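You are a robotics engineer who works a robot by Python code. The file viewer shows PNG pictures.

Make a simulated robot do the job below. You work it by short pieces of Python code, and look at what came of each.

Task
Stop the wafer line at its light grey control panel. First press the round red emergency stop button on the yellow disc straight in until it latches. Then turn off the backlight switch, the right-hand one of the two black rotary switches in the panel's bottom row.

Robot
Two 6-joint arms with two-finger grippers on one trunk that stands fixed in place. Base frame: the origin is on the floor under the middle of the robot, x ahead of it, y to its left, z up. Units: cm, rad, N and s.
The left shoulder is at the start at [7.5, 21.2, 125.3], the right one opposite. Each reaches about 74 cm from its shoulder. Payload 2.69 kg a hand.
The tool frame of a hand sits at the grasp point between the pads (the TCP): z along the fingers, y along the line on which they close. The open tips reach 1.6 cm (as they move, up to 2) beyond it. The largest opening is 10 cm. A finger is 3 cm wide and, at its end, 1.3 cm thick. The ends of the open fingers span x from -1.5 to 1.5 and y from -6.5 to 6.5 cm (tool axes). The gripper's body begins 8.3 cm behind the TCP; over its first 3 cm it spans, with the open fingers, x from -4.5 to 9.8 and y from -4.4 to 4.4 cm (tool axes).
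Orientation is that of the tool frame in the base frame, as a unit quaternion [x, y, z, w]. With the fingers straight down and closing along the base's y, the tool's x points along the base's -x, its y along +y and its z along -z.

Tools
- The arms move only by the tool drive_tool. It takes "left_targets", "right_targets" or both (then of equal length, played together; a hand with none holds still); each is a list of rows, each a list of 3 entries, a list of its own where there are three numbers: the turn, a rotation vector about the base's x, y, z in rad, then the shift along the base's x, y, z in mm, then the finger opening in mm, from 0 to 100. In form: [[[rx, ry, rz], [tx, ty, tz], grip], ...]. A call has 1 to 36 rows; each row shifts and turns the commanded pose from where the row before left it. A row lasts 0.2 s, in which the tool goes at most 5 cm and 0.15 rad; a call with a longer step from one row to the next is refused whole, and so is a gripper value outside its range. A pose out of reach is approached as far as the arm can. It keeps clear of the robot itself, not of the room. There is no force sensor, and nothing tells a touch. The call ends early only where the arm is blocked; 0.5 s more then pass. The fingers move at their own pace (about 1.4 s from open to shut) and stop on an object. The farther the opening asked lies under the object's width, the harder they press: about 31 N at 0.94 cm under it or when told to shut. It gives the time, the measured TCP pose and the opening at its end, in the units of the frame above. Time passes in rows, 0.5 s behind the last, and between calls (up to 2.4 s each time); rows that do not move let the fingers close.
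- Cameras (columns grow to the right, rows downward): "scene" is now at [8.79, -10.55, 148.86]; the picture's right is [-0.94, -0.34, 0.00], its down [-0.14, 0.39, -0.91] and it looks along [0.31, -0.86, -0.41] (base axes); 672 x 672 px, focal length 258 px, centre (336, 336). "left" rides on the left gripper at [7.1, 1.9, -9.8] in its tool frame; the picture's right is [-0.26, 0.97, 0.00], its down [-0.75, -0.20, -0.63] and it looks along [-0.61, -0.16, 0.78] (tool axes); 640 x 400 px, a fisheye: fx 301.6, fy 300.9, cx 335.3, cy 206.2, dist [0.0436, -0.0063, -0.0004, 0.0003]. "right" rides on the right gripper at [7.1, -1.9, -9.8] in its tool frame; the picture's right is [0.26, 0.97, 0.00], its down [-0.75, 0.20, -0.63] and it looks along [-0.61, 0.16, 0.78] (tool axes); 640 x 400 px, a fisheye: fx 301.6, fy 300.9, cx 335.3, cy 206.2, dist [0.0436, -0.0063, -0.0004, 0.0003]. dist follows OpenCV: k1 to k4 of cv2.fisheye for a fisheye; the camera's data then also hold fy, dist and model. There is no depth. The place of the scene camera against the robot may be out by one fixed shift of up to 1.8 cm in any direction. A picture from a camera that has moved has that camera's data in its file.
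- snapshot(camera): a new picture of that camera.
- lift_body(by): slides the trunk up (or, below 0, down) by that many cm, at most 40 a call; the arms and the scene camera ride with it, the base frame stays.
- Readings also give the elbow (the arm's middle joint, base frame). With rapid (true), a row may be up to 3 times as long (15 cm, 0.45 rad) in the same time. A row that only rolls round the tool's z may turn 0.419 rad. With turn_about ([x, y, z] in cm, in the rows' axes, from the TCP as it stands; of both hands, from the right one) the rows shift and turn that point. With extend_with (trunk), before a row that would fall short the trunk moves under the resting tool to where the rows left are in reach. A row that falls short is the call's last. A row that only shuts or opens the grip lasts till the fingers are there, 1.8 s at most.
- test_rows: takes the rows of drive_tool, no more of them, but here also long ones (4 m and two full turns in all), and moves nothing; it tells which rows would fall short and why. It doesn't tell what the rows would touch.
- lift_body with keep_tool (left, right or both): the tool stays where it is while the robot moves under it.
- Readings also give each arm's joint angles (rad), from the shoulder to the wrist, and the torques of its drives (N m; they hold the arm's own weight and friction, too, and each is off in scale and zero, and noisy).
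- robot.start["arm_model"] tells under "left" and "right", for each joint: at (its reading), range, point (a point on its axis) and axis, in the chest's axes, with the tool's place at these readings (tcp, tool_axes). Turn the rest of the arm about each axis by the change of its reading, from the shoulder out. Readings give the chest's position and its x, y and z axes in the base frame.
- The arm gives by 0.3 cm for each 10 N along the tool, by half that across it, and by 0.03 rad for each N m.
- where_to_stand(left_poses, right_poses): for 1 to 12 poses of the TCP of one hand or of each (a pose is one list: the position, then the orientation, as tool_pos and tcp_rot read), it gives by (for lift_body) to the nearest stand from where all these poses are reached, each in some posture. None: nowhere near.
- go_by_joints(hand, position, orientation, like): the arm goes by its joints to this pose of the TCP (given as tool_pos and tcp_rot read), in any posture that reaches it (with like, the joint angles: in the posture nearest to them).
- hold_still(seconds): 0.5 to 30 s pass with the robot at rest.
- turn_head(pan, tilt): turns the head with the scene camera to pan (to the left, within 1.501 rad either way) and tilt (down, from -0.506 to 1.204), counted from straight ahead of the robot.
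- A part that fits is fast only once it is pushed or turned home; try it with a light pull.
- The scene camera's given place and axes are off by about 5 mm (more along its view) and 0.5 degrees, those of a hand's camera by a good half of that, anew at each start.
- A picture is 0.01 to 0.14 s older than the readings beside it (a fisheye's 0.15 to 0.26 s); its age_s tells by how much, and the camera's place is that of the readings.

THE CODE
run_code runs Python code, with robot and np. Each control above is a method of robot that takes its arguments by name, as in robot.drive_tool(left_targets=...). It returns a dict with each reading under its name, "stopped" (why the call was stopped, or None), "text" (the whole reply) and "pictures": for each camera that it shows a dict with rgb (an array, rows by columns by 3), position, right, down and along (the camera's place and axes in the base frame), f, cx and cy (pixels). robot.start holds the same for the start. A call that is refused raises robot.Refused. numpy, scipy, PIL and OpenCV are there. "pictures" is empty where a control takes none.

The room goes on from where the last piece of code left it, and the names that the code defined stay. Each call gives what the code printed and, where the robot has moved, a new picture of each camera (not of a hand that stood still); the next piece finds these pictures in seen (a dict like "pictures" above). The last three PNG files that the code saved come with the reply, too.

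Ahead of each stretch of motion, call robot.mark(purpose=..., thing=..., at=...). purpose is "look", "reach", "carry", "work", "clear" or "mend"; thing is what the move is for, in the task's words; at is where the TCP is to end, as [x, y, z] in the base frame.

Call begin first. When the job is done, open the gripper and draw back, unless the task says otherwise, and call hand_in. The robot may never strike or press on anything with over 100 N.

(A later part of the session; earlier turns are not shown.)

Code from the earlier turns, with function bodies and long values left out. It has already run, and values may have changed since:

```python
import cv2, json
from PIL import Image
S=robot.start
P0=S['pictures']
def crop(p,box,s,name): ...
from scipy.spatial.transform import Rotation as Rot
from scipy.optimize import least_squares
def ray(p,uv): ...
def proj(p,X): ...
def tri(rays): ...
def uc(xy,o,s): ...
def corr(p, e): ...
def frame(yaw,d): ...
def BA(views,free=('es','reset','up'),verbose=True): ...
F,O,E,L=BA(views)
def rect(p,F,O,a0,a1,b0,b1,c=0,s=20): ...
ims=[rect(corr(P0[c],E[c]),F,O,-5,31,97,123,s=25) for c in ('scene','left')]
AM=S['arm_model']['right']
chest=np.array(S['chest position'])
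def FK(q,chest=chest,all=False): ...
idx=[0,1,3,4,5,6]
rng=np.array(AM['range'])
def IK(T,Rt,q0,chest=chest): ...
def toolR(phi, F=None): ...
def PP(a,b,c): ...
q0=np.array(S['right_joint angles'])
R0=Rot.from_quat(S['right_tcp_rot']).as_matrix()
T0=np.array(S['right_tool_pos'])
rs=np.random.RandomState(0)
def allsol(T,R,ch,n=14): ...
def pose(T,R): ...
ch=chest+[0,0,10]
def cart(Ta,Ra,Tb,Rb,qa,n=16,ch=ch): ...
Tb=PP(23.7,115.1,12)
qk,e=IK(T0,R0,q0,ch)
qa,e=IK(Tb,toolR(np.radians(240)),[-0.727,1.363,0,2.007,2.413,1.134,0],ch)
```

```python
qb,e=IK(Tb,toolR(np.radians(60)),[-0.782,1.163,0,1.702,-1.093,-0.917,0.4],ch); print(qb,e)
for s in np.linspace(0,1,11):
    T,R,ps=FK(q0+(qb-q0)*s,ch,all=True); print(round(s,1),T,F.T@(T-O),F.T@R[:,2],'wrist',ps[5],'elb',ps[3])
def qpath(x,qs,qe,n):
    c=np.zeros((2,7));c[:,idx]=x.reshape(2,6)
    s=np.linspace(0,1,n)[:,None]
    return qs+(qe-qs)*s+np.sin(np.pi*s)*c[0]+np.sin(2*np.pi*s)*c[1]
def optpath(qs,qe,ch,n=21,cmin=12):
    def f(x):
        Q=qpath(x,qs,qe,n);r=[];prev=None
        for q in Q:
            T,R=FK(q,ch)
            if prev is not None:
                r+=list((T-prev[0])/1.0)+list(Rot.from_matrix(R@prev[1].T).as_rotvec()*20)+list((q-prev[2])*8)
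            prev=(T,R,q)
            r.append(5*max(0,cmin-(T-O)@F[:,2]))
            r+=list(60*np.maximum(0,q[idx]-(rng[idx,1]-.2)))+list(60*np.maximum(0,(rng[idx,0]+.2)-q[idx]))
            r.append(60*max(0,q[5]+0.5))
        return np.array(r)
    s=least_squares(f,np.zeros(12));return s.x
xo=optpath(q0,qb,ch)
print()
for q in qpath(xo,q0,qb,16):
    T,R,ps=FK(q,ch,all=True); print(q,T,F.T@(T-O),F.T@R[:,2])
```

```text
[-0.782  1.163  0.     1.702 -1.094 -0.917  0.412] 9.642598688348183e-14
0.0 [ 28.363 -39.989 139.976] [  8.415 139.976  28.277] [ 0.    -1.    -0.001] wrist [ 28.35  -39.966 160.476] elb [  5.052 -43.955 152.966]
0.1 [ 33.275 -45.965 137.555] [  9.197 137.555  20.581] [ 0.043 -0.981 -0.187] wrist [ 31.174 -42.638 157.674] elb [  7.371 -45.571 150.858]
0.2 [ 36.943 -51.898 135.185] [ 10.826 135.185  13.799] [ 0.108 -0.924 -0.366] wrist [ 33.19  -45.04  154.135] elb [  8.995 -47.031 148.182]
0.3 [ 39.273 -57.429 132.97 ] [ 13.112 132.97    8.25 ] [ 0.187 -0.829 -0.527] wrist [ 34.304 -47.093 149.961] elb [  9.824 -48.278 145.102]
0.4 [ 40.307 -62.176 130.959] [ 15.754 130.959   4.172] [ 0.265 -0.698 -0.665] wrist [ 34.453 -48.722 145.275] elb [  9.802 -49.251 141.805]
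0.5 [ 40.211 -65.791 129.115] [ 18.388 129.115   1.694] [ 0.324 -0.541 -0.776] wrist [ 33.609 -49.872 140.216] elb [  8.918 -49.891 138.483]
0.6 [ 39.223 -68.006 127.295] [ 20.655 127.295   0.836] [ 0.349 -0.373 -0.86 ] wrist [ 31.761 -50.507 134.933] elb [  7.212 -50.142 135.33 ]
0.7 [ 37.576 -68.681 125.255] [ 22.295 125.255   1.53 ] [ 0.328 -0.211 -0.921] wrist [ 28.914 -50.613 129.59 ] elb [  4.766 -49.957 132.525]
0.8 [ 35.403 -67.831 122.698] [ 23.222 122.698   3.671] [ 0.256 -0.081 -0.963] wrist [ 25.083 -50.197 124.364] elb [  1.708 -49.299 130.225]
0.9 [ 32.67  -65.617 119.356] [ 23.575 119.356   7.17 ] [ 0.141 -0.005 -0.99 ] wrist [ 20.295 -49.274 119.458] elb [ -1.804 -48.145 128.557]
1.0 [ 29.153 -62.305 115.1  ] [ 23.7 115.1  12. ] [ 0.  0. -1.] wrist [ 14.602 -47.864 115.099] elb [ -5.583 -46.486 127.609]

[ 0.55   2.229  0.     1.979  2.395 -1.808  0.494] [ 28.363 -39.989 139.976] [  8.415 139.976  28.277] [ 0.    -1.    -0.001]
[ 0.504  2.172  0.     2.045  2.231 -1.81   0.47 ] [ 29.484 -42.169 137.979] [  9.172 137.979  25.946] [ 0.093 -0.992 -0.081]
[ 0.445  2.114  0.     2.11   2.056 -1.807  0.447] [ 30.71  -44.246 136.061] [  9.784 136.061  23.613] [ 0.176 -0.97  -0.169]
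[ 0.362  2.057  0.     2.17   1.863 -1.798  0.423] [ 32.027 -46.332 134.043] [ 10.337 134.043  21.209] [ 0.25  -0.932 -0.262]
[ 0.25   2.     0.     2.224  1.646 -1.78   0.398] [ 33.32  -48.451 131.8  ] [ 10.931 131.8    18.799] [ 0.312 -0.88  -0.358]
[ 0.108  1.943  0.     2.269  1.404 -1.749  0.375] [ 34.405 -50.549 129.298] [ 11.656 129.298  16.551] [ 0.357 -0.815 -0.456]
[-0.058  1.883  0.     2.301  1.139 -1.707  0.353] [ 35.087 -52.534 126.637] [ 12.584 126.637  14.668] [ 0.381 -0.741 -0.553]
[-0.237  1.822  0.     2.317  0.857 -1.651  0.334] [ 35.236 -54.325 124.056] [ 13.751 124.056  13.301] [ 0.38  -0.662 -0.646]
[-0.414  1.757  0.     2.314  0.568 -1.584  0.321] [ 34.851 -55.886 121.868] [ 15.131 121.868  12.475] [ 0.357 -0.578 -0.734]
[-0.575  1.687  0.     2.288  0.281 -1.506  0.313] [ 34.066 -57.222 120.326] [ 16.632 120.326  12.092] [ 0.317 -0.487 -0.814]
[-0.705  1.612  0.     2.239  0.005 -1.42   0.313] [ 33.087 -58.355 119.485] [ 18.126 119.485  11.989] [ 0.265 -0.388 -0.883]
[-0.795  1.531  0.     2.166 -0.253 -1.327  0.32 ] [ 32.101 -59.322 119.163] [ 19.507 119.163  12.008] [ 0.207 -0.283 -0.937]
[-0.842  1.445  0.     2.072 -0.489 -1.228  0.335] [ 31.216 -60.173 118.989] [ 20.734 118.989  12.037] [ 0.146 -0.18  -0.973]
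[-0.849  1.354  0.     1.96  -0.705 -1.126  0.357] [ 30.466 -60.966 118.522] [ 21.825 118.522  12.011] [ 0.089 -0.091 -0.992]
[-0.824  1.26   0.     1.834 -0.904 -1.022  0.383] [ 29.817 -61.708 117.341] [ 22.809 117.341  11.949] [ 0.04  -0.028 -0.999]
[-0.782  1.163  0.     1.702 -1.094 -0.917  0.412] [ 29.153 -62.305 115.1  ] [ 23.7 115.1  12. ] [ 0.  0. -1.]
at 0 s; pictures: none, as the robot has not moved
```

```python
robot.mark(purpose="reach",thing="red emergency stop button",at=[float(v) for v in Tb])
r=robot.lift_body(by=10); print(r['text'])
def cur(r): return np.array(r['right_tool_pos'],float),Rot.from_quat(r['right_tcp_rot']).as_matrix()
def rows_from(poses,T,R,grips):
    rows=[]
    for (Tn,Rn),g in zip(poses,grips):
        rows.append([[float(v) for v in Rot.from_matrix(Rn@R.T).as_rotvec()],[float(v) for v in (Tn-T)*10],float(g)]);T,R=Tn,Rn
    return rows
def ease(n,ramp=.25):
    t=(np.arange(n)+.5)/n; v=np.minimum(1,np.minimum(t,1-t)/ramp); s=np.cumsum(v); return s/s[-1]
Tc,Rc=cur(r); qc=np.array(r['right_joint angles'])
Q=qpath(xo,q0,qb,201); PS=[FK(q,ch) for q in Q]
dl=np.r_[0,np.cumsum([max(np.linalg.norm(b[0]-a[0])/4,Rot.from_matrix(b[1]@a[1].T).magnitude()/.13) for a,b in zip(PS,PS[1:])])]
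n=22
poses=[PS[int(np.argmin(abs(dl/dl[-1]-s)))] for s in ease(n,.18)]
rows=rows_from(poses,Tc,Rc,np.clip(np.linspace(100,-60,n),0,100))
print(max(np.linalg.norm(x[0]) for x in rows),max(np.linalg.norm(x[1]) for x in rows))
t=robot.test_rows(right_targets=rows); print(t['text'])
```

```text
t: 1.8
left_tool_pos: [27.07, 28.67, 139.69]
left_tcp_rot: [0.001, 1.0, 0.0, 0.0]
left_opening: 10.02
left_joint angles: [0.286, 2.463, 0.0, 1.894, -0.637, 1.587, -2.857]
left_joint torques: [3.74, 6.26, -0.07, -3.23, 0.94, 0.19, -0.08]
left_elbow: [5.77, 39.11, 157.31]
right_tool_pos: [28.55, -40.04, 139.94]
right_tcp_rot: [-0.001, 1.0, 0.0, 0.0]
right_opening: 10.0
right_joint angles: [0.55, 2.227, 0.0, 1.979, 2.393, -1.808, 0.494]
right_joint torques: [3.15, 7.65, -0.07, -3.38, -0.71, -0.1, -0.07]
right_elbow: [5.26, -43.93, 152.76]
trunk travel left (down, up): [-91.0, 3.0]
chest position: [0.04, -0.09, 135.06]
chest axes: [[1.0, 0.0, -0.0005], [0.0, 1.0, 0.0004], [0.0005, -0.0004, 1.0]]
head pan, tilt: [-1.227, 0.424]
0.11670614366842581 28.395481120713544
right hand would fall short: row 8, 9, 10, 11, 12, 13, 14, 15, 16, 17, 18, 19 (row 8: the arm can't take that pose from this posture; short by 2.9 cm and 0.122 rad; another posture of the arm reaches the last pose; with extend_with the robot looks for a place from which the rows are in reach)
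at 2 s; pictures: scene, right, left
```

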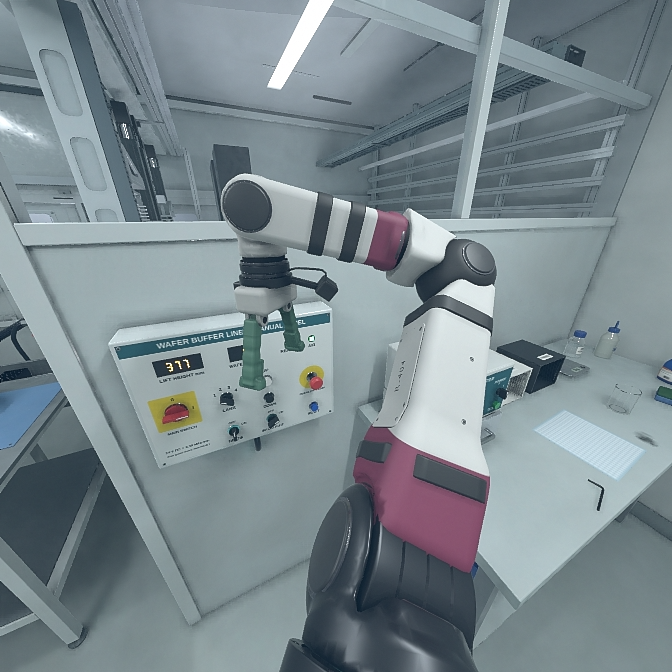

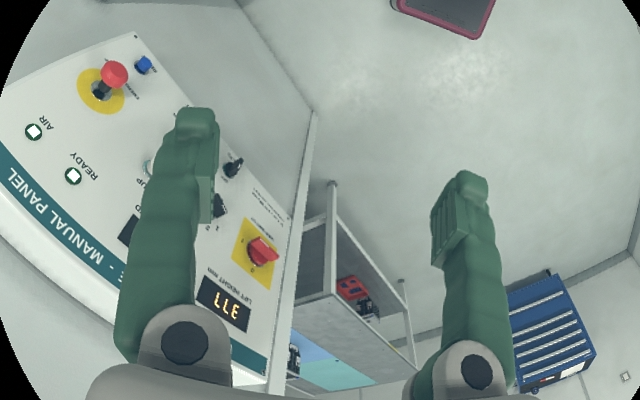

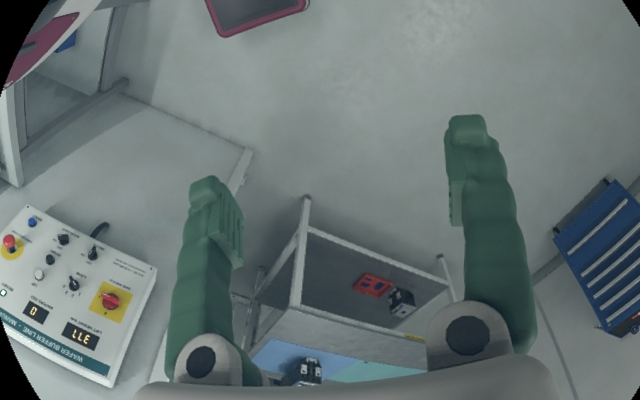

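```python
P1=dict(seen); r1=r
def Jac(q):
    T,R=FK(q,ch);J=[]
    for i in idx:
        d=q.copy();d[i]+=1e-5;a,b=FK(d,ch)
        J.append(np.r_[(a-T)/30,Rot.from_matrix(b@R.T).as_rotvec()]/1e-5)
    return np.array(J).T
for q in qpath(xo,q0,qb,16):
    J=Jac(q);print(q,round(np.linalg.det(J),3),round(np.linalg.svd(J)[1][-1],3))
for nm,q in (('A es',[-0.819,1.502,0,2.089,2.468,1.256,0.196]),('A bl',[-0.033,0.695,0,1.419,2.092,0.687,-1.336]),('B bl',[0.012,0.64,0,0.906,-1.745,-0.607,2.589])):
    J=Jac(np.array(q));print(nm,round(np.linalg.det(J),3),round(np.linalg.svd(J)[1][-1],3))
```

```text
[ 0.55   2.229  0.     1.979  2.395 -1.808  0.494] 0.067 0.048
[ 0.504  2.172  0.     2.045  2.231 -1.81   0.47 ] 0.044 0.032
[ 0.445  2.114  0.     2.11   2.056 -1.807  0.447] 0.027 0.02
[ 0.362  2.057  0.     2.17   1.863 -1.798  0.423] 0.018 0.014
[ 0.25   2.     0.     2.224  1.646 -1.78   0.398] 0.018 0.014
[ 0.108  1.943  0.     2.269  1.404 -1.749  0.375] 0.025 0.019
[-0.058  1.883  0.     2.301  1.139 -1.707  0.353] 0.035 0.028
[-0.237  1.822  0.     2.317  0.857 -1.651  0.334] 0.044 0.036
[-0.414  1.757  0.     2.314  0.568 -1.584  0.321] 0.045 0.037
[-0.575  1.687  0.     2.288  0.281 -1.506  0.313] 0.034 0.028
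[-0.705  1.612  0.     2.239  0.005 -1.42   0.313] 0.008 0.007
[-0.795  1.531  0.     2.166 -0.253 -1.327  0.32 ] -0.032 0.026
[-0.842  1.445  0.     2.072 -0.489 -1.228  0.335] -0.089 0.072
[-0.849  1.354  0.     1.96  -0.705 -1.126  0.357] -0.161 0.132
[-0.824  1.26   0.     1.834 -0.904 -1.022  0.383] -0.243 0.207
[-0.782  1.163  0.     1.702 -1.094 -0.917  0.412] -0.329 0.268
A es 0.311 0.228
A bl 0.573 0.214
B bl -0.559 0.175
at 2 s; pictures: none, as the robot has not moved
```

```python
import time
pt=np.array(AM['point']);axs=np.array(AM['axis']);axs[idx]/=np.linalg.norm(axs[idx],axis=1)[:,None];at=np.array(AM['at'])
def FKb(Q,ch):
    n=len(Q);R=np.tile(np.eye(3),(n,1,1));t=np.zeros((n,3));Ps=[];As=[]
    for i in idx:
        Ps.append(R@pt[i]+t+ch);As.append(R@axs[i])
        Ri=Rot.from_rotvec(axs[i]*(Q[:,i]-at[i])[:,None]).as_matrix()
        t=t+np.einsum('nij,nj->ni',R,pt[i]-Ri@pt[i]);R=R@Ri
    T=R@np.array(AM['tcp'])+t+ch;Rt=R@np.array(AM['tool_axes']).T
    J=np.stack([np.concatenate([np.cross(a,T-p)/30,a],1) for p,a in zip(Ps,As)],2)
    return T,Rt,J,Ps
def qpath2(x,qs,qe,n):
    K=len(x)//6;c=np.zeros((K,7));c[:,idx]=x.reshape(K,6)
    s=np.linspace(0,1,n)[:,None]
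    return qs+(qe-qs)*s+sum(np.sin((k+1)*np.pi*s)*c[k] for k in range(K))
def optpath2(qs,qe,ch,x0,n=31,cmin=12,dmin=0.065):
    def f(x):
        Q=qpath2(x,qs,qe,n);T,R,J,Ps=FKb(Q,ch)
        dR=Rot.from_matrix(R[1:]@R[:-1].transpose(0,2,1)).as_rotvec()
        return np.concatenate([np.diff(T,axis=0).ravel(),dR.ravel()*20,np.diff(Q,axis=0).ravel()*8,5*np.maximum(0,cmin-(T-O)@F[:,2]),
          60*np.maximum(0,Q[:,idx]-(rng[idx,1]-.15)).ravel(),60*np.maximum(0,rng[idx,0]+.15-Q[:,idx]).ravel(),400*np.maximum(0,dmin-np.linalg.det(J))])
    s=least_squares(f,x0,max_nfev=150);return s.x,s.cost
qA,e=IK(Tb,toolR(np.radians(240)),[-0.819,1.502,0,2.089,2.468,1.256,0.196],ch)
res=[]
for k in range(8):
    x,c=optpath2(qc,qA,ch,rs.randn(24)*(0.4 if k else 0)); Q=qpath2(x,qc,qA,61);T,R,J,Ps=FKb(Q,ch)
    print(k,round(c,1),np.linalg.det(J).min(),np.linalg.norm(np.diff(T,axis=0),axis=1).sum());res.append((c,x))
xA=min(res,key=lambda a:a[0])[1]
Q=qpath2(xA,qc,qA,21);T,R,J,Ps=FKb(Q,ch)
for i in range(21): print(Q[i],F.T@(T[i]-O),F.T@R[i][:,2],round(np.linalg.det(J[i]),3))
```

```text
0 759.5 5.357123005456541e-05 60.33779544079682
1 751.6 0.00035012782396973775 56.86449681870139
2 1257.5 -0.02790191253738848 75.84759401506096
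3 730.9 -6.756493112423169e-05 62.82854686678644
4 1177.9 -0.027572958568591346 75.47505732591509
5 703.5 -8.041640968005992e-05 61.420082680394486
6 1151.7 -0.02793800100014626 69.73074913769247
7 2327.9 -0.0006363071691984655 102.79262451646241
[ 0.55   2.227  0.     1.979  2.393 -1.808  0.494] [  8.405 139.949  28.235] [-0.    -1.    -0.002] 0.066
[ 0.363  2.342  0.     1.867  2.415 -1.737  0.409] [  9.208 140.011  26.41 ] [ 0.031 -0.999  0.02 ] 0.151
[ 0.201  2.412  0.     1.798  2.405 -1.66   0.344] [  9.606 139.159  24.28 ] [ 0.074 -0.997  0.014] 0.209
[ 0.082  2.409  0.     1.802  2.338 -1.577  0.318] [ 10.05  136.593  22.186] [ 0.122 -0.993 -0.001] 0.209
[ 0.003  2.339  0.     1.881  2.207 -1.492  0.348] [ 10.572 132.435  20.651] [ 0.167 -0.986 -0.022] 0.16
[-0.052  2.235  0.     2.014  2.019 -1.412  0.444] [ 10.627 127.711  19.959] [ 0.199 -0.978 -0.068] 0.098
[-0.109  2.147  0.     2.16   1.798 -1.346  0.605] [ 10.124 123.797  19.847] [ 0.217 -0.964 -0.151] 0.065
[-0.195  2.119  0.     2.274  1.575 -1.294  0.815] [  9.878 121.468  19.631] [ 0.243 -0.935 -0.258] 0.07
[-0.323  2.167  0.     2.322  1.385 -1.249  1.041] [ 10.635 120.496  18.669] [ 0.304 -0.882 -0.361] 0.104
[-0.488  2.273  0.     2.291  1.252 -1.188  1.24 ] [ 12.171 120.021  16.811] [ 0.393 -0.81  -0.435] 0.159
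[-0.671  2.388  0.     2.193  1.193 -1.088  1.366] [ 13.81  118.881  14.509] [ 0.467 -0.755 -0.461] 0.222
[-0.838  2.446  0.     2.057  1.208 -0.924  1.382] [ 15.492 116.141  12.617] [ 0.475 -0.771 -0.425] 0.256
[-0.959  2.395  0.     1.922  1.29  -0.684  1.273] [ 17.421 112.027  11.878] [ 0.364 -0.869 -0.334] 0.209
[-1.015  2.214  0.     1.824  1.419 -0.371  1.052] [ 18.897 108.138  12.099] [ 0.073 -0.958 -0.276] 0.081
[-1.005  1.929  0.     1.78   1.576 -0.012  0.758] [ 19.558 106.527  12.111] [-0.319 -0.862 -0.393] -0.0
[-0.948  1.602  0.     1.791  1.744  0.354  0.452] [ 21.069 107.415  11.833] [-0.513 -0.53  -0.675] 0.098
[-0.872  1.318  0.     1.843  1.909  0.684  0.196] [ 24.001 108.426  12.652] [-0.37  -0.183 -0.911] 0.3
[-0.81   1.151  0.     1.913  2.064  0.943  0.038] [ 26.321 108.54   14.29 ] [-0.106 -0.014 -0.994] 0.439
[-0.78   1.141  0.     1.982  2.207  1.114 -0.001] [ 26.975 109.344  14.916] [ 0.054  0.02  -0.998] 0.465
[-0.788  1.278  0.     2.04   2.34   1.208  0.066] [ 26.1   111.828  13.82 ] [ 0.069  0.018 -0.997] 0.41
[-0.819  1.503  0.     2.089  2.468  1.256  0.196] [ 23.7 115.1  12. ] [-0. -0. -1.] 0.311
at 2 s; pictures: none, as the robot has not moved
```

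```python
corn=np.array([[x,y,2] for x in(-1.5,1.5) for y in(-6.5,6.5)]+[[x,y,-8.3] for x in(-4.5,9.8) for y in(-4.4,4.4)])
def clear(T,R,corn=corn): return ((T[:,None,:]+np.einsum('nij,kj->nki',R,corn)-O)@F[:,2]).min(1)
def dev(T):
    d=T[-1]-T[0];d=d/np.linalg.norm(d);v=T-T[0];return np.linalg.norm(v-np.outer(v@d,d),axis=1)
def via(qe,sgn,x0,cmin=10):
    def mk(x):
        qm=np.zeros(7);qm[idx]=x
        return qm,np.linspace(qc,qm,21),np.linspace(qm,qe,9)
    def f(x):
        qm,Q1,Q2=mk(x);T,R,J,_=FKb(Q1,ch);T2,R2,J2,_=FKb(Q2,ch)
        TT=np.vstack([T,T2[1:]]);RR=np.vstack([R,R2[1:]]);QQ=np.vstack([Q1,Q2[1:]])
        dR=Rot.from_matrix(RR[1:]@RR[:-1].transpose(0,2,1)).magnitude()
        return np.concatenate([np.sqrt(np.linalg.norm(np.diff(TT,axis=0),axis=1)+20*dR+8*np.linalg.norm(np.diff(QQ,axis=0),axis=1)),5*np.maximum(0,cmin-clear(T,R)),5*np.maximum(0,dev(T)-14),
          60*np.maximum(0,x-(rng[idx,1]-.15)),60*np.maximum(0,rng[idx,0]+.15-x),400*np.maximum(0,0.13-sgn*np.linalg.det(J2))])
    s=least_squares(f,x0,max_nfev=300);return mk(s.x),s.cost
best={}
for nm,qe,sg in (('B',qb,-1),('A',qA,1)):
    out=[via(qe,sg,qe[idx]+rs.randn(6)*.2*(k>0)) for k in range(4)]
    (qm,Q1,Q2),c=min(out,key=lambda a:a[1]);best[nm]=qm
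    print(nm,c,qm)
    Q=np.vstack([Q1[::2],Q2[2::2]]);T,R,J,Ps=FKb(Q,ch);cl=clear(T,R)
    for i in range(len(Q)): print('  ',F.T@(T[i]-O),F.T@R[i][:,2],round(np.linalg.det(J[i]),3),round(cl[i],1))
    print('dev',dev(FKb(Q1,ch)[0]).max())
```

```text
B 64.1425384969633 [ 0.101  1.694  0.     2.     1.545 -1.722  0.387]
   [  8.405 139.949  28.235] [-0.    -1.    -0.002] 0.066 22.0
   [  8.527 138.396  26.428] [ 0.02  -1.    -0.015] 0.043 20.3
   [  8.689 136.746  24.733] [ 0.04  -0.999 -0.028] 0.021 18.7
   [  8.895 135.007  23.157] [ 0.058 -0.998 -0.04 ] -0.001 17.2
   [  9.15  133.189  21.708] [ 0.075 -0.996 -0.053] -0.022 15.9
   [  9.459 131.302  20.391] [ 0.092 -0.994 -0.066] -0.042 14.5
   [  9.825 129.357  19.213] [ 0.108 -0.991 -0.079] -0.062 13.3
   [ 10.252 127.365  18.18 ] [ 0.123 -0.988 -0.091] -0.08 12.3
   [ 10.743 125.339  17.295] [ 0.138 -0.985 -0.104] -0.099 11.3
   [ 11.299 123.29   16.561] [ 0.152 -0.981 -0.116] -0.116 10.6
   [ 11.923 121.233  15.982] [ 0.167 -0.978 -0.129] -0.133 10.0
   [ 17.868 118.969   7.476] [ 0.299 -0.803 -0.516] -0.136 2.0
   [ 23.264 119.449   4.047] [ 0.394 -0.462 -0.794] -0.181 -0.3
   [ 24.969 119.466   5.749] [ 0.293 -0.121 -0.948] -0.245 2.5
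   [ 23.7 115.1  12. ] [ 0.  0. -1.] -0.329 10.0
dev 1.974583184700383
A 69.23549054368331 [-0.917  1.697  0.     2.077  2.061  0.674  0.38 ]
   [  8.405 139.949  28.235] [-0.    -1.    -0.002] 0.066 22.0
   [  4.414 135.955  25.941] [-0.149 -0.988  0.029] 0.031 19.4
   [  1.106 132.019  23.918] [-0.297 -0.954  0.045] -0.003 17.3
   [ -1.39  128.245  22.066] [-0.436 -0.899  0.038] -0.03 15.5
   [ -2.945 124.708  20.312] [-0.56  -0.828  0.002] -0.046 14.1
   [ -3.44  121.461  18.625] [-0.662 -0.747 -0.066] -0.048 13.1
   [ -2.776 118.554  17.035] [-0.734 -0.659 -0.166] -0.035 12.5
   [ -0.89  116.049  15.632] [-0.768 -0.57  -0.291] -0.008 11.4
   [  2.224 114.033  14.561] [-0.761 -0.482 -0.434] 0.032 10.4
   [  6.495 112.623  14.006] [-0.711 -0.395 -0.582] 0.079 10.0
   [ 11.761 111.966  14.162] [-0.62  -0.306 -0.722] 0.13 10.3
   [ 13.977 113.472  12.701] [-0.514 -0.193 -0.835] 0.178 9.1
   [ 16.849 114.541  11.771] [-0.369 -0.102 -0.924] 0.226 8.5
   [ 20.169 115.092  11.507] [-0.193 -0.037 -0.98 ] 0.271 8.8
   [ 23.7 115.1  12. ] [-0. -0. -1.] 0.311 10.0
dev 14.001836588508159
at 2 s; pictures: none, as the robot has not moved
```

```python
cornc=np.array([[x,y,2] for x in(-1.5,1.5) for y in(-2,2)]+[[x,y,-8.3] for x in(-4.5,9.8) for y in(-4.4,4.4)])
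def via2(qe,sgn,x0,cmin=11,cmin2=9,dm=0.1):
    def mk(x):
        qm=np.zeros(7);qm[idx]=x[:6]
        return qm,np.linspace(qc,qm,13),qpath2(x[6:],qm,qe,17)
    def f(x):
        qm,Q1,Q2=mk(x);T,R,J,_=FKb(Q1,ch);T2,R2,J2,_=FKb(Q2,ch)
        TT=np.vstack([T,T2[1:]]);RR=np.vstack([R,R2[1:]]);QQ=np.vstack([Q1,Q2[1:]])
        dR=Rot.from_matrix(RR[1:]@RR[:-1].transpose(0,2,1)).as_rotvec()
        return np.concatenate([np.diff(TT,axis=0).ravel(),20*dR.ravel(),8*np.diff(QQ,axis=0).ravel(),5*np.maximum(0,cmin-clear(T,R)),5*np.maximum(0,cmin2-clear(T2,R2,cornc)),5*np.maximum(0,dev(T)-12),
          60*np.maximum(0,QQ[:,idx]-(rng[idx,1]-.15)).ravel(),60*np.maximum(0,rng[idx,0]+.15-QQ[:,idx]).ravel(),400*np.maximum(0,dm-sgn*np.linalg.det(J2))])
    s=least_squares(f,x0,max_nfev=200);return mk(s.x),s.cost,s.x
plans={}
for nm,qe,sg in (('B',qb,-1),('A',qA,1)):
    out=[via2(qe,sg,np.r_[(best[nm] if k<2 else qe)[idx],np.zeros(18)]+rs.randn(24)*.1*(k%2)) for k in range(4)]
    print([round(o[1]) for o in out])
    (qm,Q1,Q2),c,x=min(out,key=lambda a:a[1]);plans[nm]=(qm,x)
    Q=np.vstack([Q1[::2],Q2[2::2]]);T,R,J,Ps=FKb(Q,ch);cl=clear(T,R)
    print(nm,c,qm,'len',np.linalg.norm(np.diff(T,axis=0),axis=1).sum(),'dev',dev(FKb(Q1,ch)[0]).max())
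    for i in range(len(Q)): print('  ',Q[i],F.T@(T[i]-O),F.T@R[i][:,2],round(np.linalg.det(J[i]),3),round(cl[i],1))
```

```text
[86, 86, 86, 86]
B 85.67427056232569 [ 0.155  1.649  0.     2.207  1.419 -1.86   0.267] len 38.59096884911071 dev 1.4838682534738836
   [ 0.55   2.227  0.     1.979  2.393 -1.808  0.494] [  8.405 139.949  28.235] [-0.    -1.    -0.002] 0.066 22.0
   [ 0.484  2.131  0.     2.017  2.231 -1.817  0.456] [  9.001 137.048  25.522] [ 0.073 -0.997 -0.037] 0.024 19.6
   [ 0.418  2.034  0.     2.055  2.068 -1.825  0.418] [  9.48  134.104  23.173] [ 0.134 -0.988 -0.077] -0.013 17.0
   [ 0.353  1.938  0.     2.093  1.906 -1.834  0.38 ] [  9.844 131.146  21.208] [ 0.182 -0.976 -0.121] -0.044 14.8
   [ 0.287  1.842  0.     2.131  1.744 -1.843  0.342] [ 10.105 128.212  19.64 ] [ 0.217 -0.962 -0.167] -0.068 13.1
   [ 0.221  1.746  0.     2.169  1.581 -1.851  0.305] [ 10.288 125.346  18.479] [ 0.239 -0.947 -0.215] -0.087 11.8
   [ 0.155  1.649  0.     2.207  1.419 -1.86   0.267] [ 10.427 122.6    17.723] [ 0.25  -0.932 -0.264] -0.1 10.9
   [ 0.055  1.537  0.     2.216  1.114 -1.853  0.151] [ 11.692 120.397  15.184] [ 0.276 -0.876 -0.396] -0.101 8.4
   [-0.064  1.442  0.     2.232  0.804 -1.812  0.045] [ 13.256 118.729  13.509] [ 0.3   -0.793 -0.531] -0.1 6.9
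   [-0.216  1.373  0.     2.246  0.491 -1.712 -0.032] [ 14.994 117.633  12.529] [ 0.304 -0.681 -0.667] -0.101 6.3
   [-0.397  1.327  0.     2.232  0.178 -1.543 -0.058] [ 16.83  116.935  12.049] [ 0.277 -0.546 -0.791] -0.112 6.4
   [-0.575  1.291  0.     2.168 -0.131 -1.336 -0.019] [ 18.729 116.429  11.927] [ 0.221 -0.403 -0.888] -0.132 7.1
   [-0.71   1.255  0.     2.048 -0.444 -1.144  0.084] [ 20.636 116.081  11.955] [ 0.152 -0.262 -0.953] -0.168 8.0
   [-0.773  1.212  0.     1.885 -0.765 -1.006  0.236] [ 22.354 115.883  11.908] [ 0.082 -0.12  -0.989] -0.231 9.0
   [-0.782  1.163  0.     1.702 -1.094 -0.917  0.412] [ 23.7 115.1  12. ] [ 0.  0. -1.] -0.329 10.0
[152, 152, 152, 152]
A 151.74235541683294 [-0.711  1.609  0.     2.128  1.908  0.422  0.324] len 57.765770278527604 dev 9.21992347875377
   [ 0.55   2.227  0.     1.979  2.393 -1.808  0.494] [  8.405 139.949  28.235] [-0.    -1.    -0.002] 0.066 22.0
   [ 0.34   2.124  0.     2.004  2.312 -1.436  0.466] [  2.516 133.737  24.594] [-0.227 -0.974  0.026] 0.003 18.1
   [ 0.13   2.021  0.     2.029  2.231 -1.065  0.437] [ -1.81  127.864  21.836] [-0.448 -0.894  0.025] -0.044 15.3
   [-0.08   1.918  0.     2.053  2.151 -0.693  0.409] [ -4.173 122.754  19.659] [-0.64  -0.768 -0.03 ] -0.06 13.7
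   [-0.29   1.815  0.     2.078  2.07  -0.322  0.381] [ -4.202 118.666  17.864] [-0.778 -0.61  -0.149] -0.037 12.8
   [-0.5    1.712  0.     2.103  1.989  0.05   0.352] [ -1.628 115.751  16.499] [-0.837 -0.437 -0.329] 0.02 11.5
   [-0.711  1.609  0.     2.128  1.908  0.422  0.324] [  3.594 114.159  15.924] [-0.798 -0.264 -0.542] 0.098 11.0
   [-0.762  1.598  0.     2.13   1.971  0.551  0.289] [  5.972 114.063  15.231] [-0.741 -0.216 -0.636] 0.129 10.5
   [-0.804  1.586  0.     2.132  2.036  0.674  0.259] [  8.51  114.045  14.591] [-0.666 -0.174 -0.725] 0.159 10.1
   [-0.832  1.571  0.     2.135  2.104  0.787  0.234] [ 11.025 114.134  14.024] [-0.577 -0.136 -0.805] 0.188 9.8
   [-0.847  1.554  0.     2.137  2.173  0.892  0.216] [ 13.512 114.28   13.535] [-0.478 -0.101 -0.873] 0.216 9.7
   [-0.853  1.537  0.     2.135  2.242  0.991  0.202] [ 16.041 114.445  13.103] [-0.368 -0.071 -0.927] 0.242 9.7
   [-0.85   1.523  0.     2.126  2.314  1.084  0.195] [ 18.617 114.639  12.688] [-0.25  -0.044 -0.967] 0.266 9.7
   [-0.838  1.512  0.     2.11   2.39   1.172  0.193] [ 21.181 114.872  12.284] [-0.126 -0.02  -0.992] 0.289 9.8
   [-0.819  1.503  0.     2.089  2.468  1.256  0.196] [ 23.7 115.1  12. ] [-0. -0. -1.] 0.311 10.0
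at 2 s; pictures: none, as the robot has not moved
```

```python
qm,xB=plans['B']
Tm,Rm=FK(qm,ch); print(Tm)
robot.mark(purpose="reach",thing="red emergency stop button",at=[float(v) for v in Tb])
p,o=pose(Tm,Rm)
r=robot.go_by_joints(hand="right",position=p,orientation=o,like=[float(v) for v in qm]); print(r['text'])
Tc,Rc=cur(r); qn=np.array(r['right_joint angles']); print(np.linalg.det(Jac(qn)))
Q=qpath2(xB[6:],qm,qb,201);T,R,J,_=FKb(Q,ch);PS=list(zip(T,R))
dl=np.r_[0,np.cumsum([max(np.linalg.norm(b[0]-a[0])/4,Rot.from_matrix(b[1]@a[1].T).magnitude()/.13) for a,b in zip(PS,PS[1:])])]
n=18
poses=[PS[int(np.argmin(abs(dl/dl[-1]-s)))] for s in ease(n,.18)]
rows=rows_from(poses,Tc,Rc,np.clip(np.linspace(85,-120,n),0,100))
print(max(np.linalg.norm(x[0]) for x in rows),max(np.linalg.norm(x[1]) for x in rows))
t=robot.test_rows(right_targets=rows); print(t['text'])
```

```text
[ 34.439 -48.851 122.6  ]
t: 3.5
left_tool_pos: [27.04, 28.7, 139.73]
left_tcp_rot: [0.001, 1.0, 0.0, 0.0]
left_opening: 10.02
left_joint angles: [0.286, 2.466, 0.0, 1.89, -0.635, 1.588, -2.861]
left_joint torques: [3.01, 6.32, 0.07, -3.05, 0.86, 0.1, -0.02]
left_elbow: [5.77, 39.11, 157.31]
right_tool_pos: [34.37, -48.82, 122.66]
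right_tcp_rot: [-0.175, 0.967, -0.181, -0.028]
right_opening: 10.0
right_joint angles: [0.157, 1.656, 0.0, 2.201, 1.429, -1.857, 0.264]
right_joint torques: [5.32, 10.38, 0.02, -0.44, -1.15, -0.17, 0.03]
right_elbow: [10.7, -49.96, 137.98]
trunk travel left (down, up): [-91.0, 3.0]
chest position: [0.0, -0.06, 135.01]
chest axes: [[1.0, 0.0, -0.0002], [0.0, 1.0, 0.0002], [0.0002, -0.0002, 1.0]]
head pan, tilt: [-1.227, 0.424]
-0.09944135170837277
0.10448621060551953 18.400164546423568
every row is in reach
at 4 s; pictures: scene, right
```

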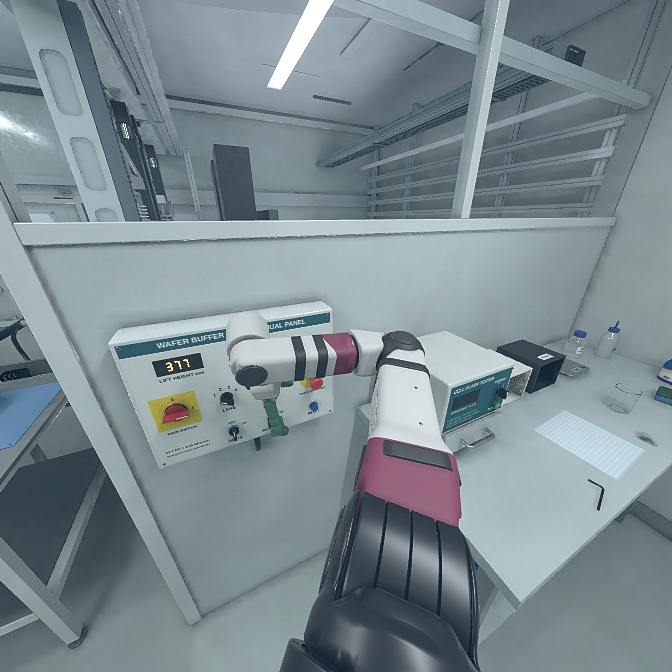

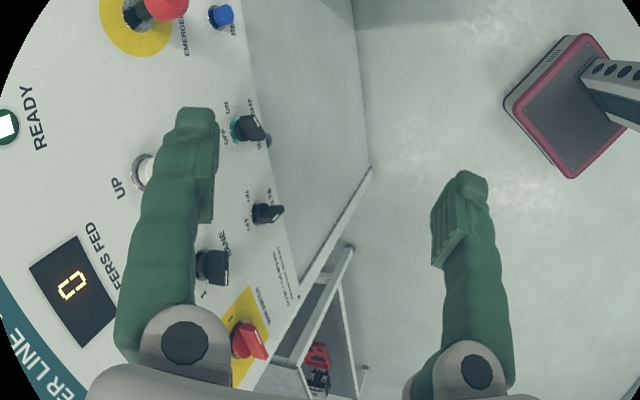

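```python
P2=dict(seen); r2=r
def overlay(p,cam,X3,box,s,name,E=None):
    q=corr(p,(E or globals()['E'])[cam])
    im=np.array(Image.fromarray(np.asarray(p['rgb']).astype(np.uint8)).crop(box).resize(((box[2]-box[0])*s,(box[3]-box[1])*s),Image.BICUBIC))
    for X in X3:
        uv=(proj(q,X)-box[:2]+.5)*s-.5
        cv2.circle(im,(int(round(uv[0])),int(round(uv[1]))),2,(255,0,255),-1)
    if name: Image.fromarray(im).save(name)
    return im
X3=[O+F@v for v in L.values()]
overlay(P2['right'],'right',X3,(0,0,330,400),3,'a.png')
overlay(P1['right'],'right',X3,(0,10,330,400),3,'b.png')
overlay(P2['right'],'right',X3,(205,85,295,235),8,'c.png');
```

```text
at 4 s; pictures: a.png, b.png, c.png
```

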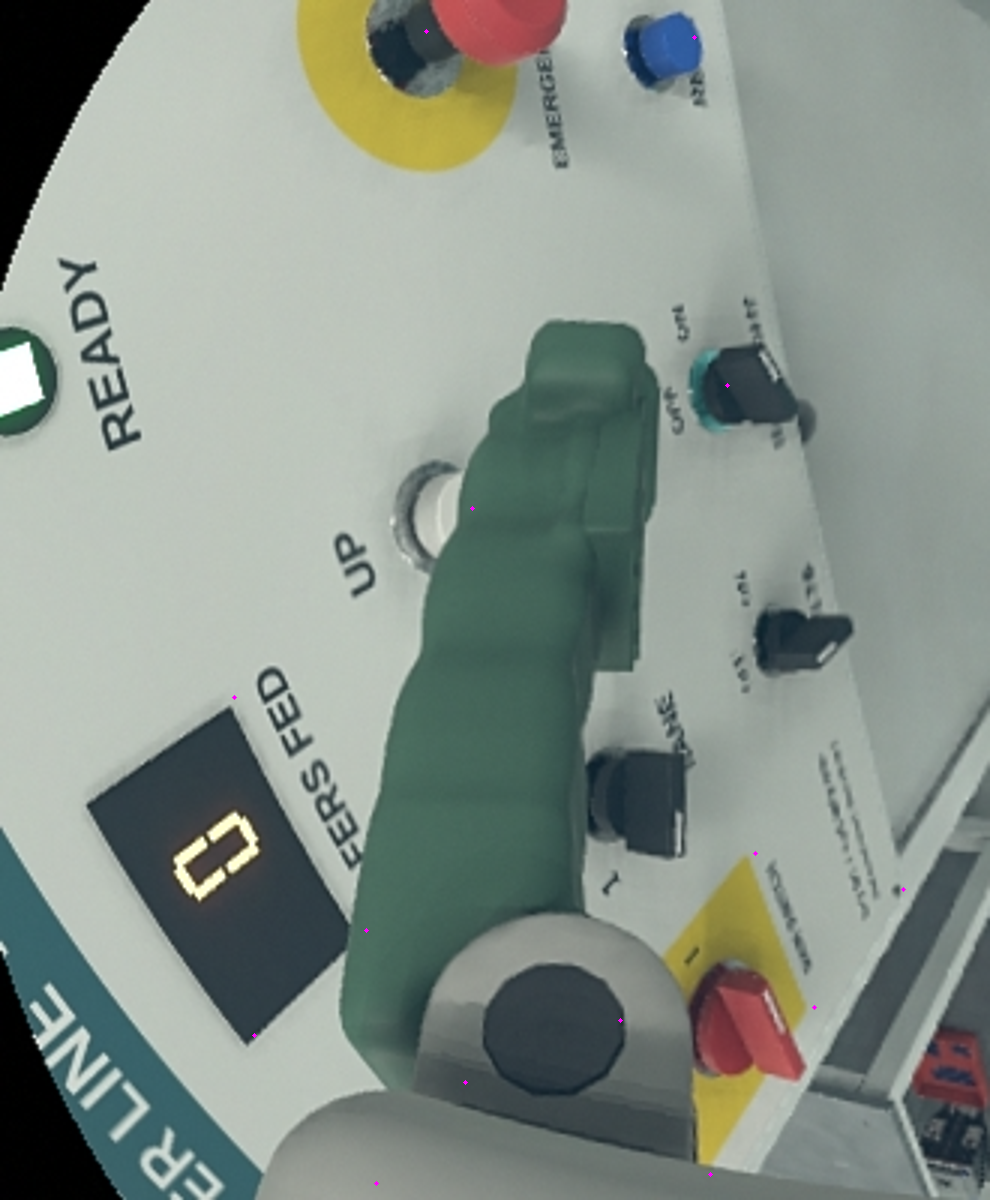

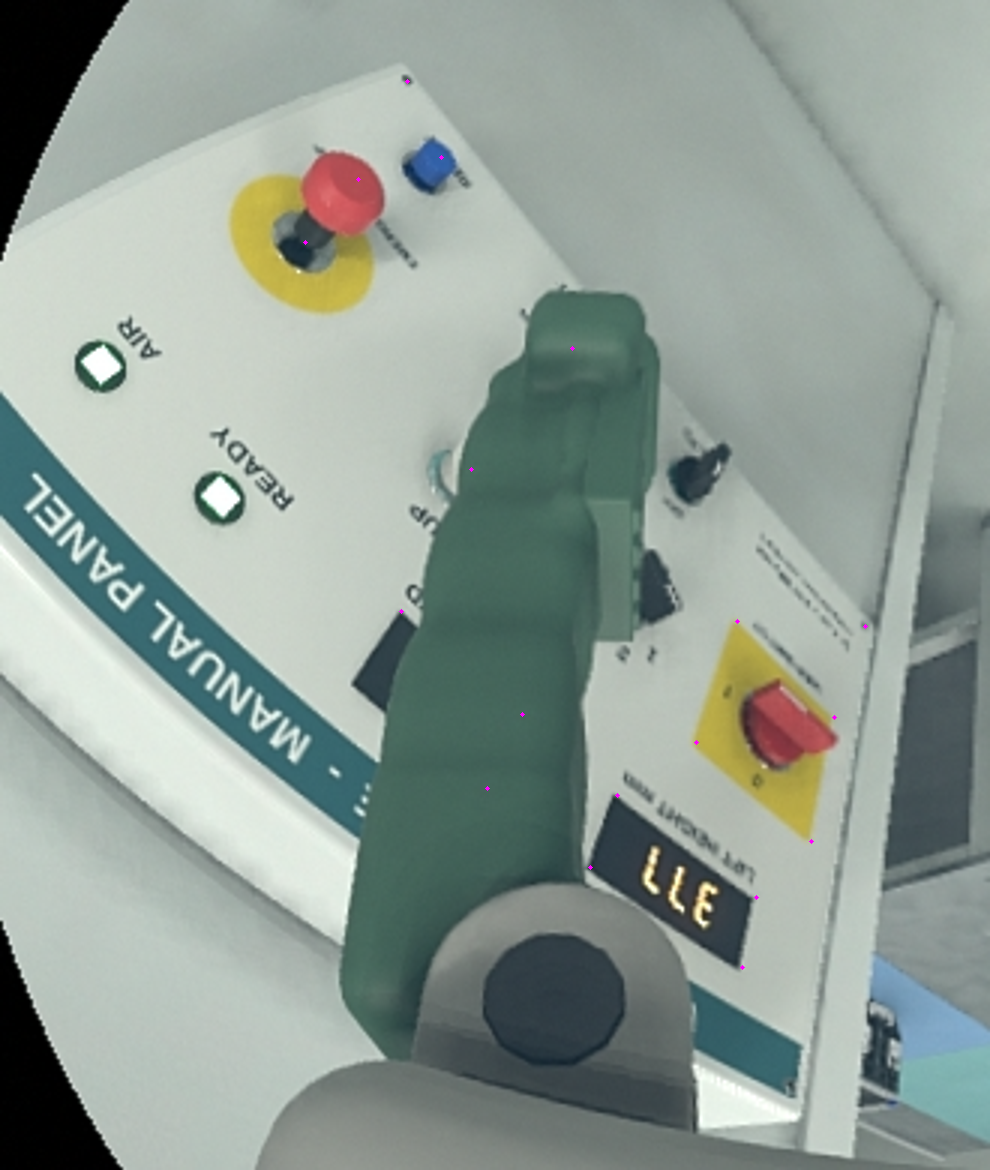

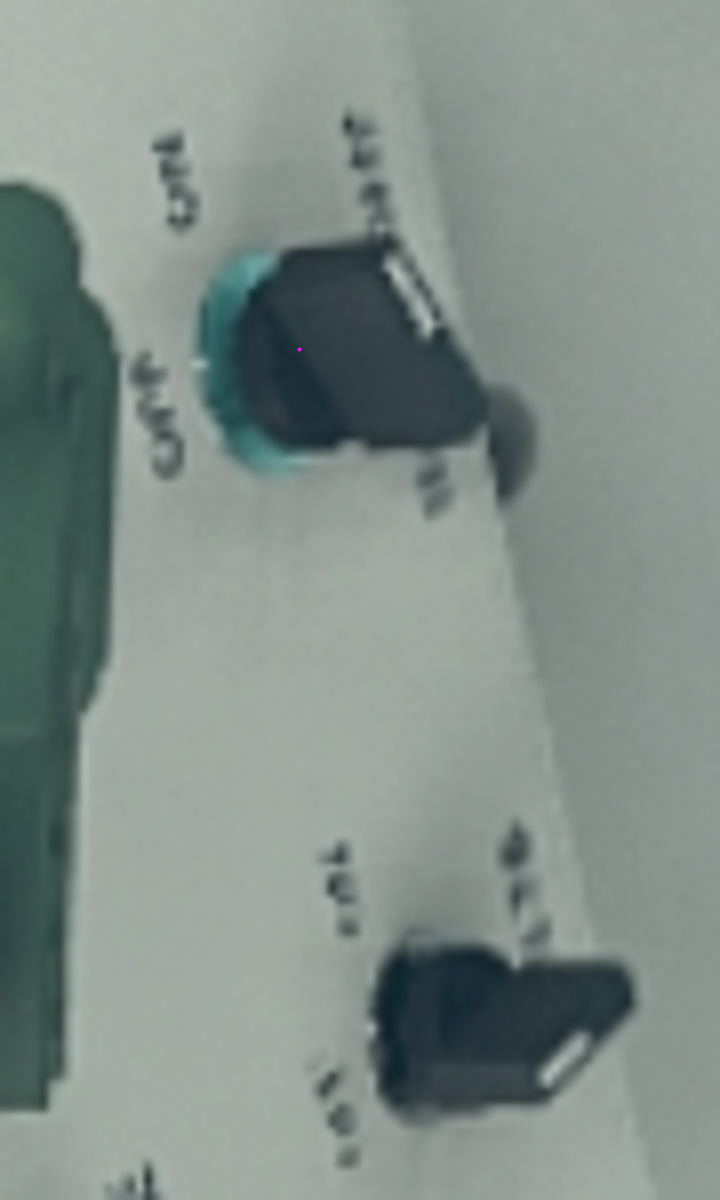

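```python
robot.mark(purpose="reach",thing="red emergency stop button",at=[float(v) for v in Tb])
r=robot.drive_tool(right_targets=rows); print(r['text'])
Tc,Rc=cur(r); print(F.T@(Tc-O),F.T@Rc)
```

```text
t: 7.6
left_tool_pos: [27.06, 28.71, 139.89]
left_tcp_rot: [0.001, 1.0, 0.0, 0.0]
left_opening: 10.02
left_joint angles: [0.286, 2.466, 0.0, 1.89, -0.635, 1.59, -2.861]
left_joint torques: [3.12, 6.16, 0.06, -3.0, 0.85, 0.08, -0.03]
left_elbow: [5.77, 39.11, 157.31]
right_tool_pos: [29.25, -62.29, 115.05]
right_tcp_rot: [0.432, -0.557, 0.703, -0.096]
right_opening: 0.0
right_joint angles: [-0.78, 1.164, 0.0, 1.693, -1.107, -0.915, 0.424]
right_joint torques: [-0.07, 7.59, 0.09, 1.21, 0.01, -0.78, -0.06]
right_elbow: [-5.89, -46.47, 127.53]
right joints allow a turn about the tool's z of: [2.443, -3.316]
trunk travel left (down, up): [-91.0, 3.0]
chest position: [-0.01, -0.01, 135.07]
chest axes: [[1.0, 0.0, 0.0], [0.0, 1.0, 0.0001], [0.0, -0.0001, 1.0]]
head pan, tilt: [-1.227, 0.424]
[ 23.622 115.05   11.942] [[ 0.866  0.5   -0.006]
 [ 0.5   -0.866  0.007]
 [-0.002 -0.009 -1.   ]]
at 8 s; pictures: scene, right
```

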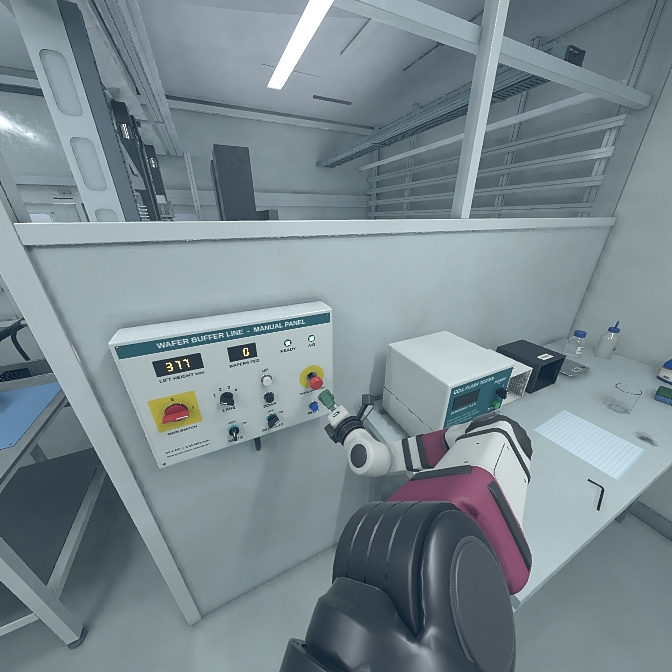

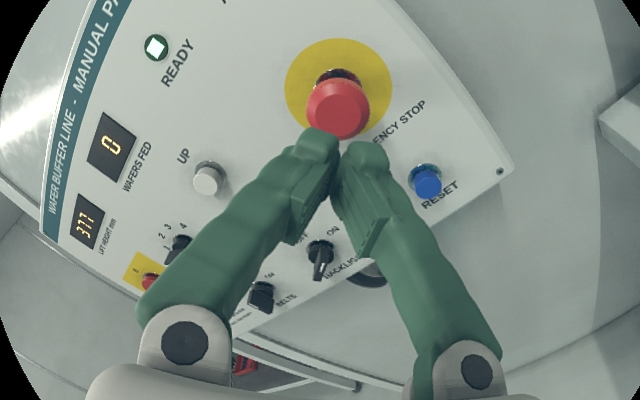

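```python
P3=dict(seen); r3=r
overlay(P3['right'],'right',X3,(270,25,450,215),6,'a.png')
overlay(P3['right'],'right',X3,(60,100,160,260),7,'b.png')
overlay(P3['right'],'right',X3,(235,215,375,325),8,'c.png');
```

```text
at 8 s; pictures: a.png, b.png, c.png
```

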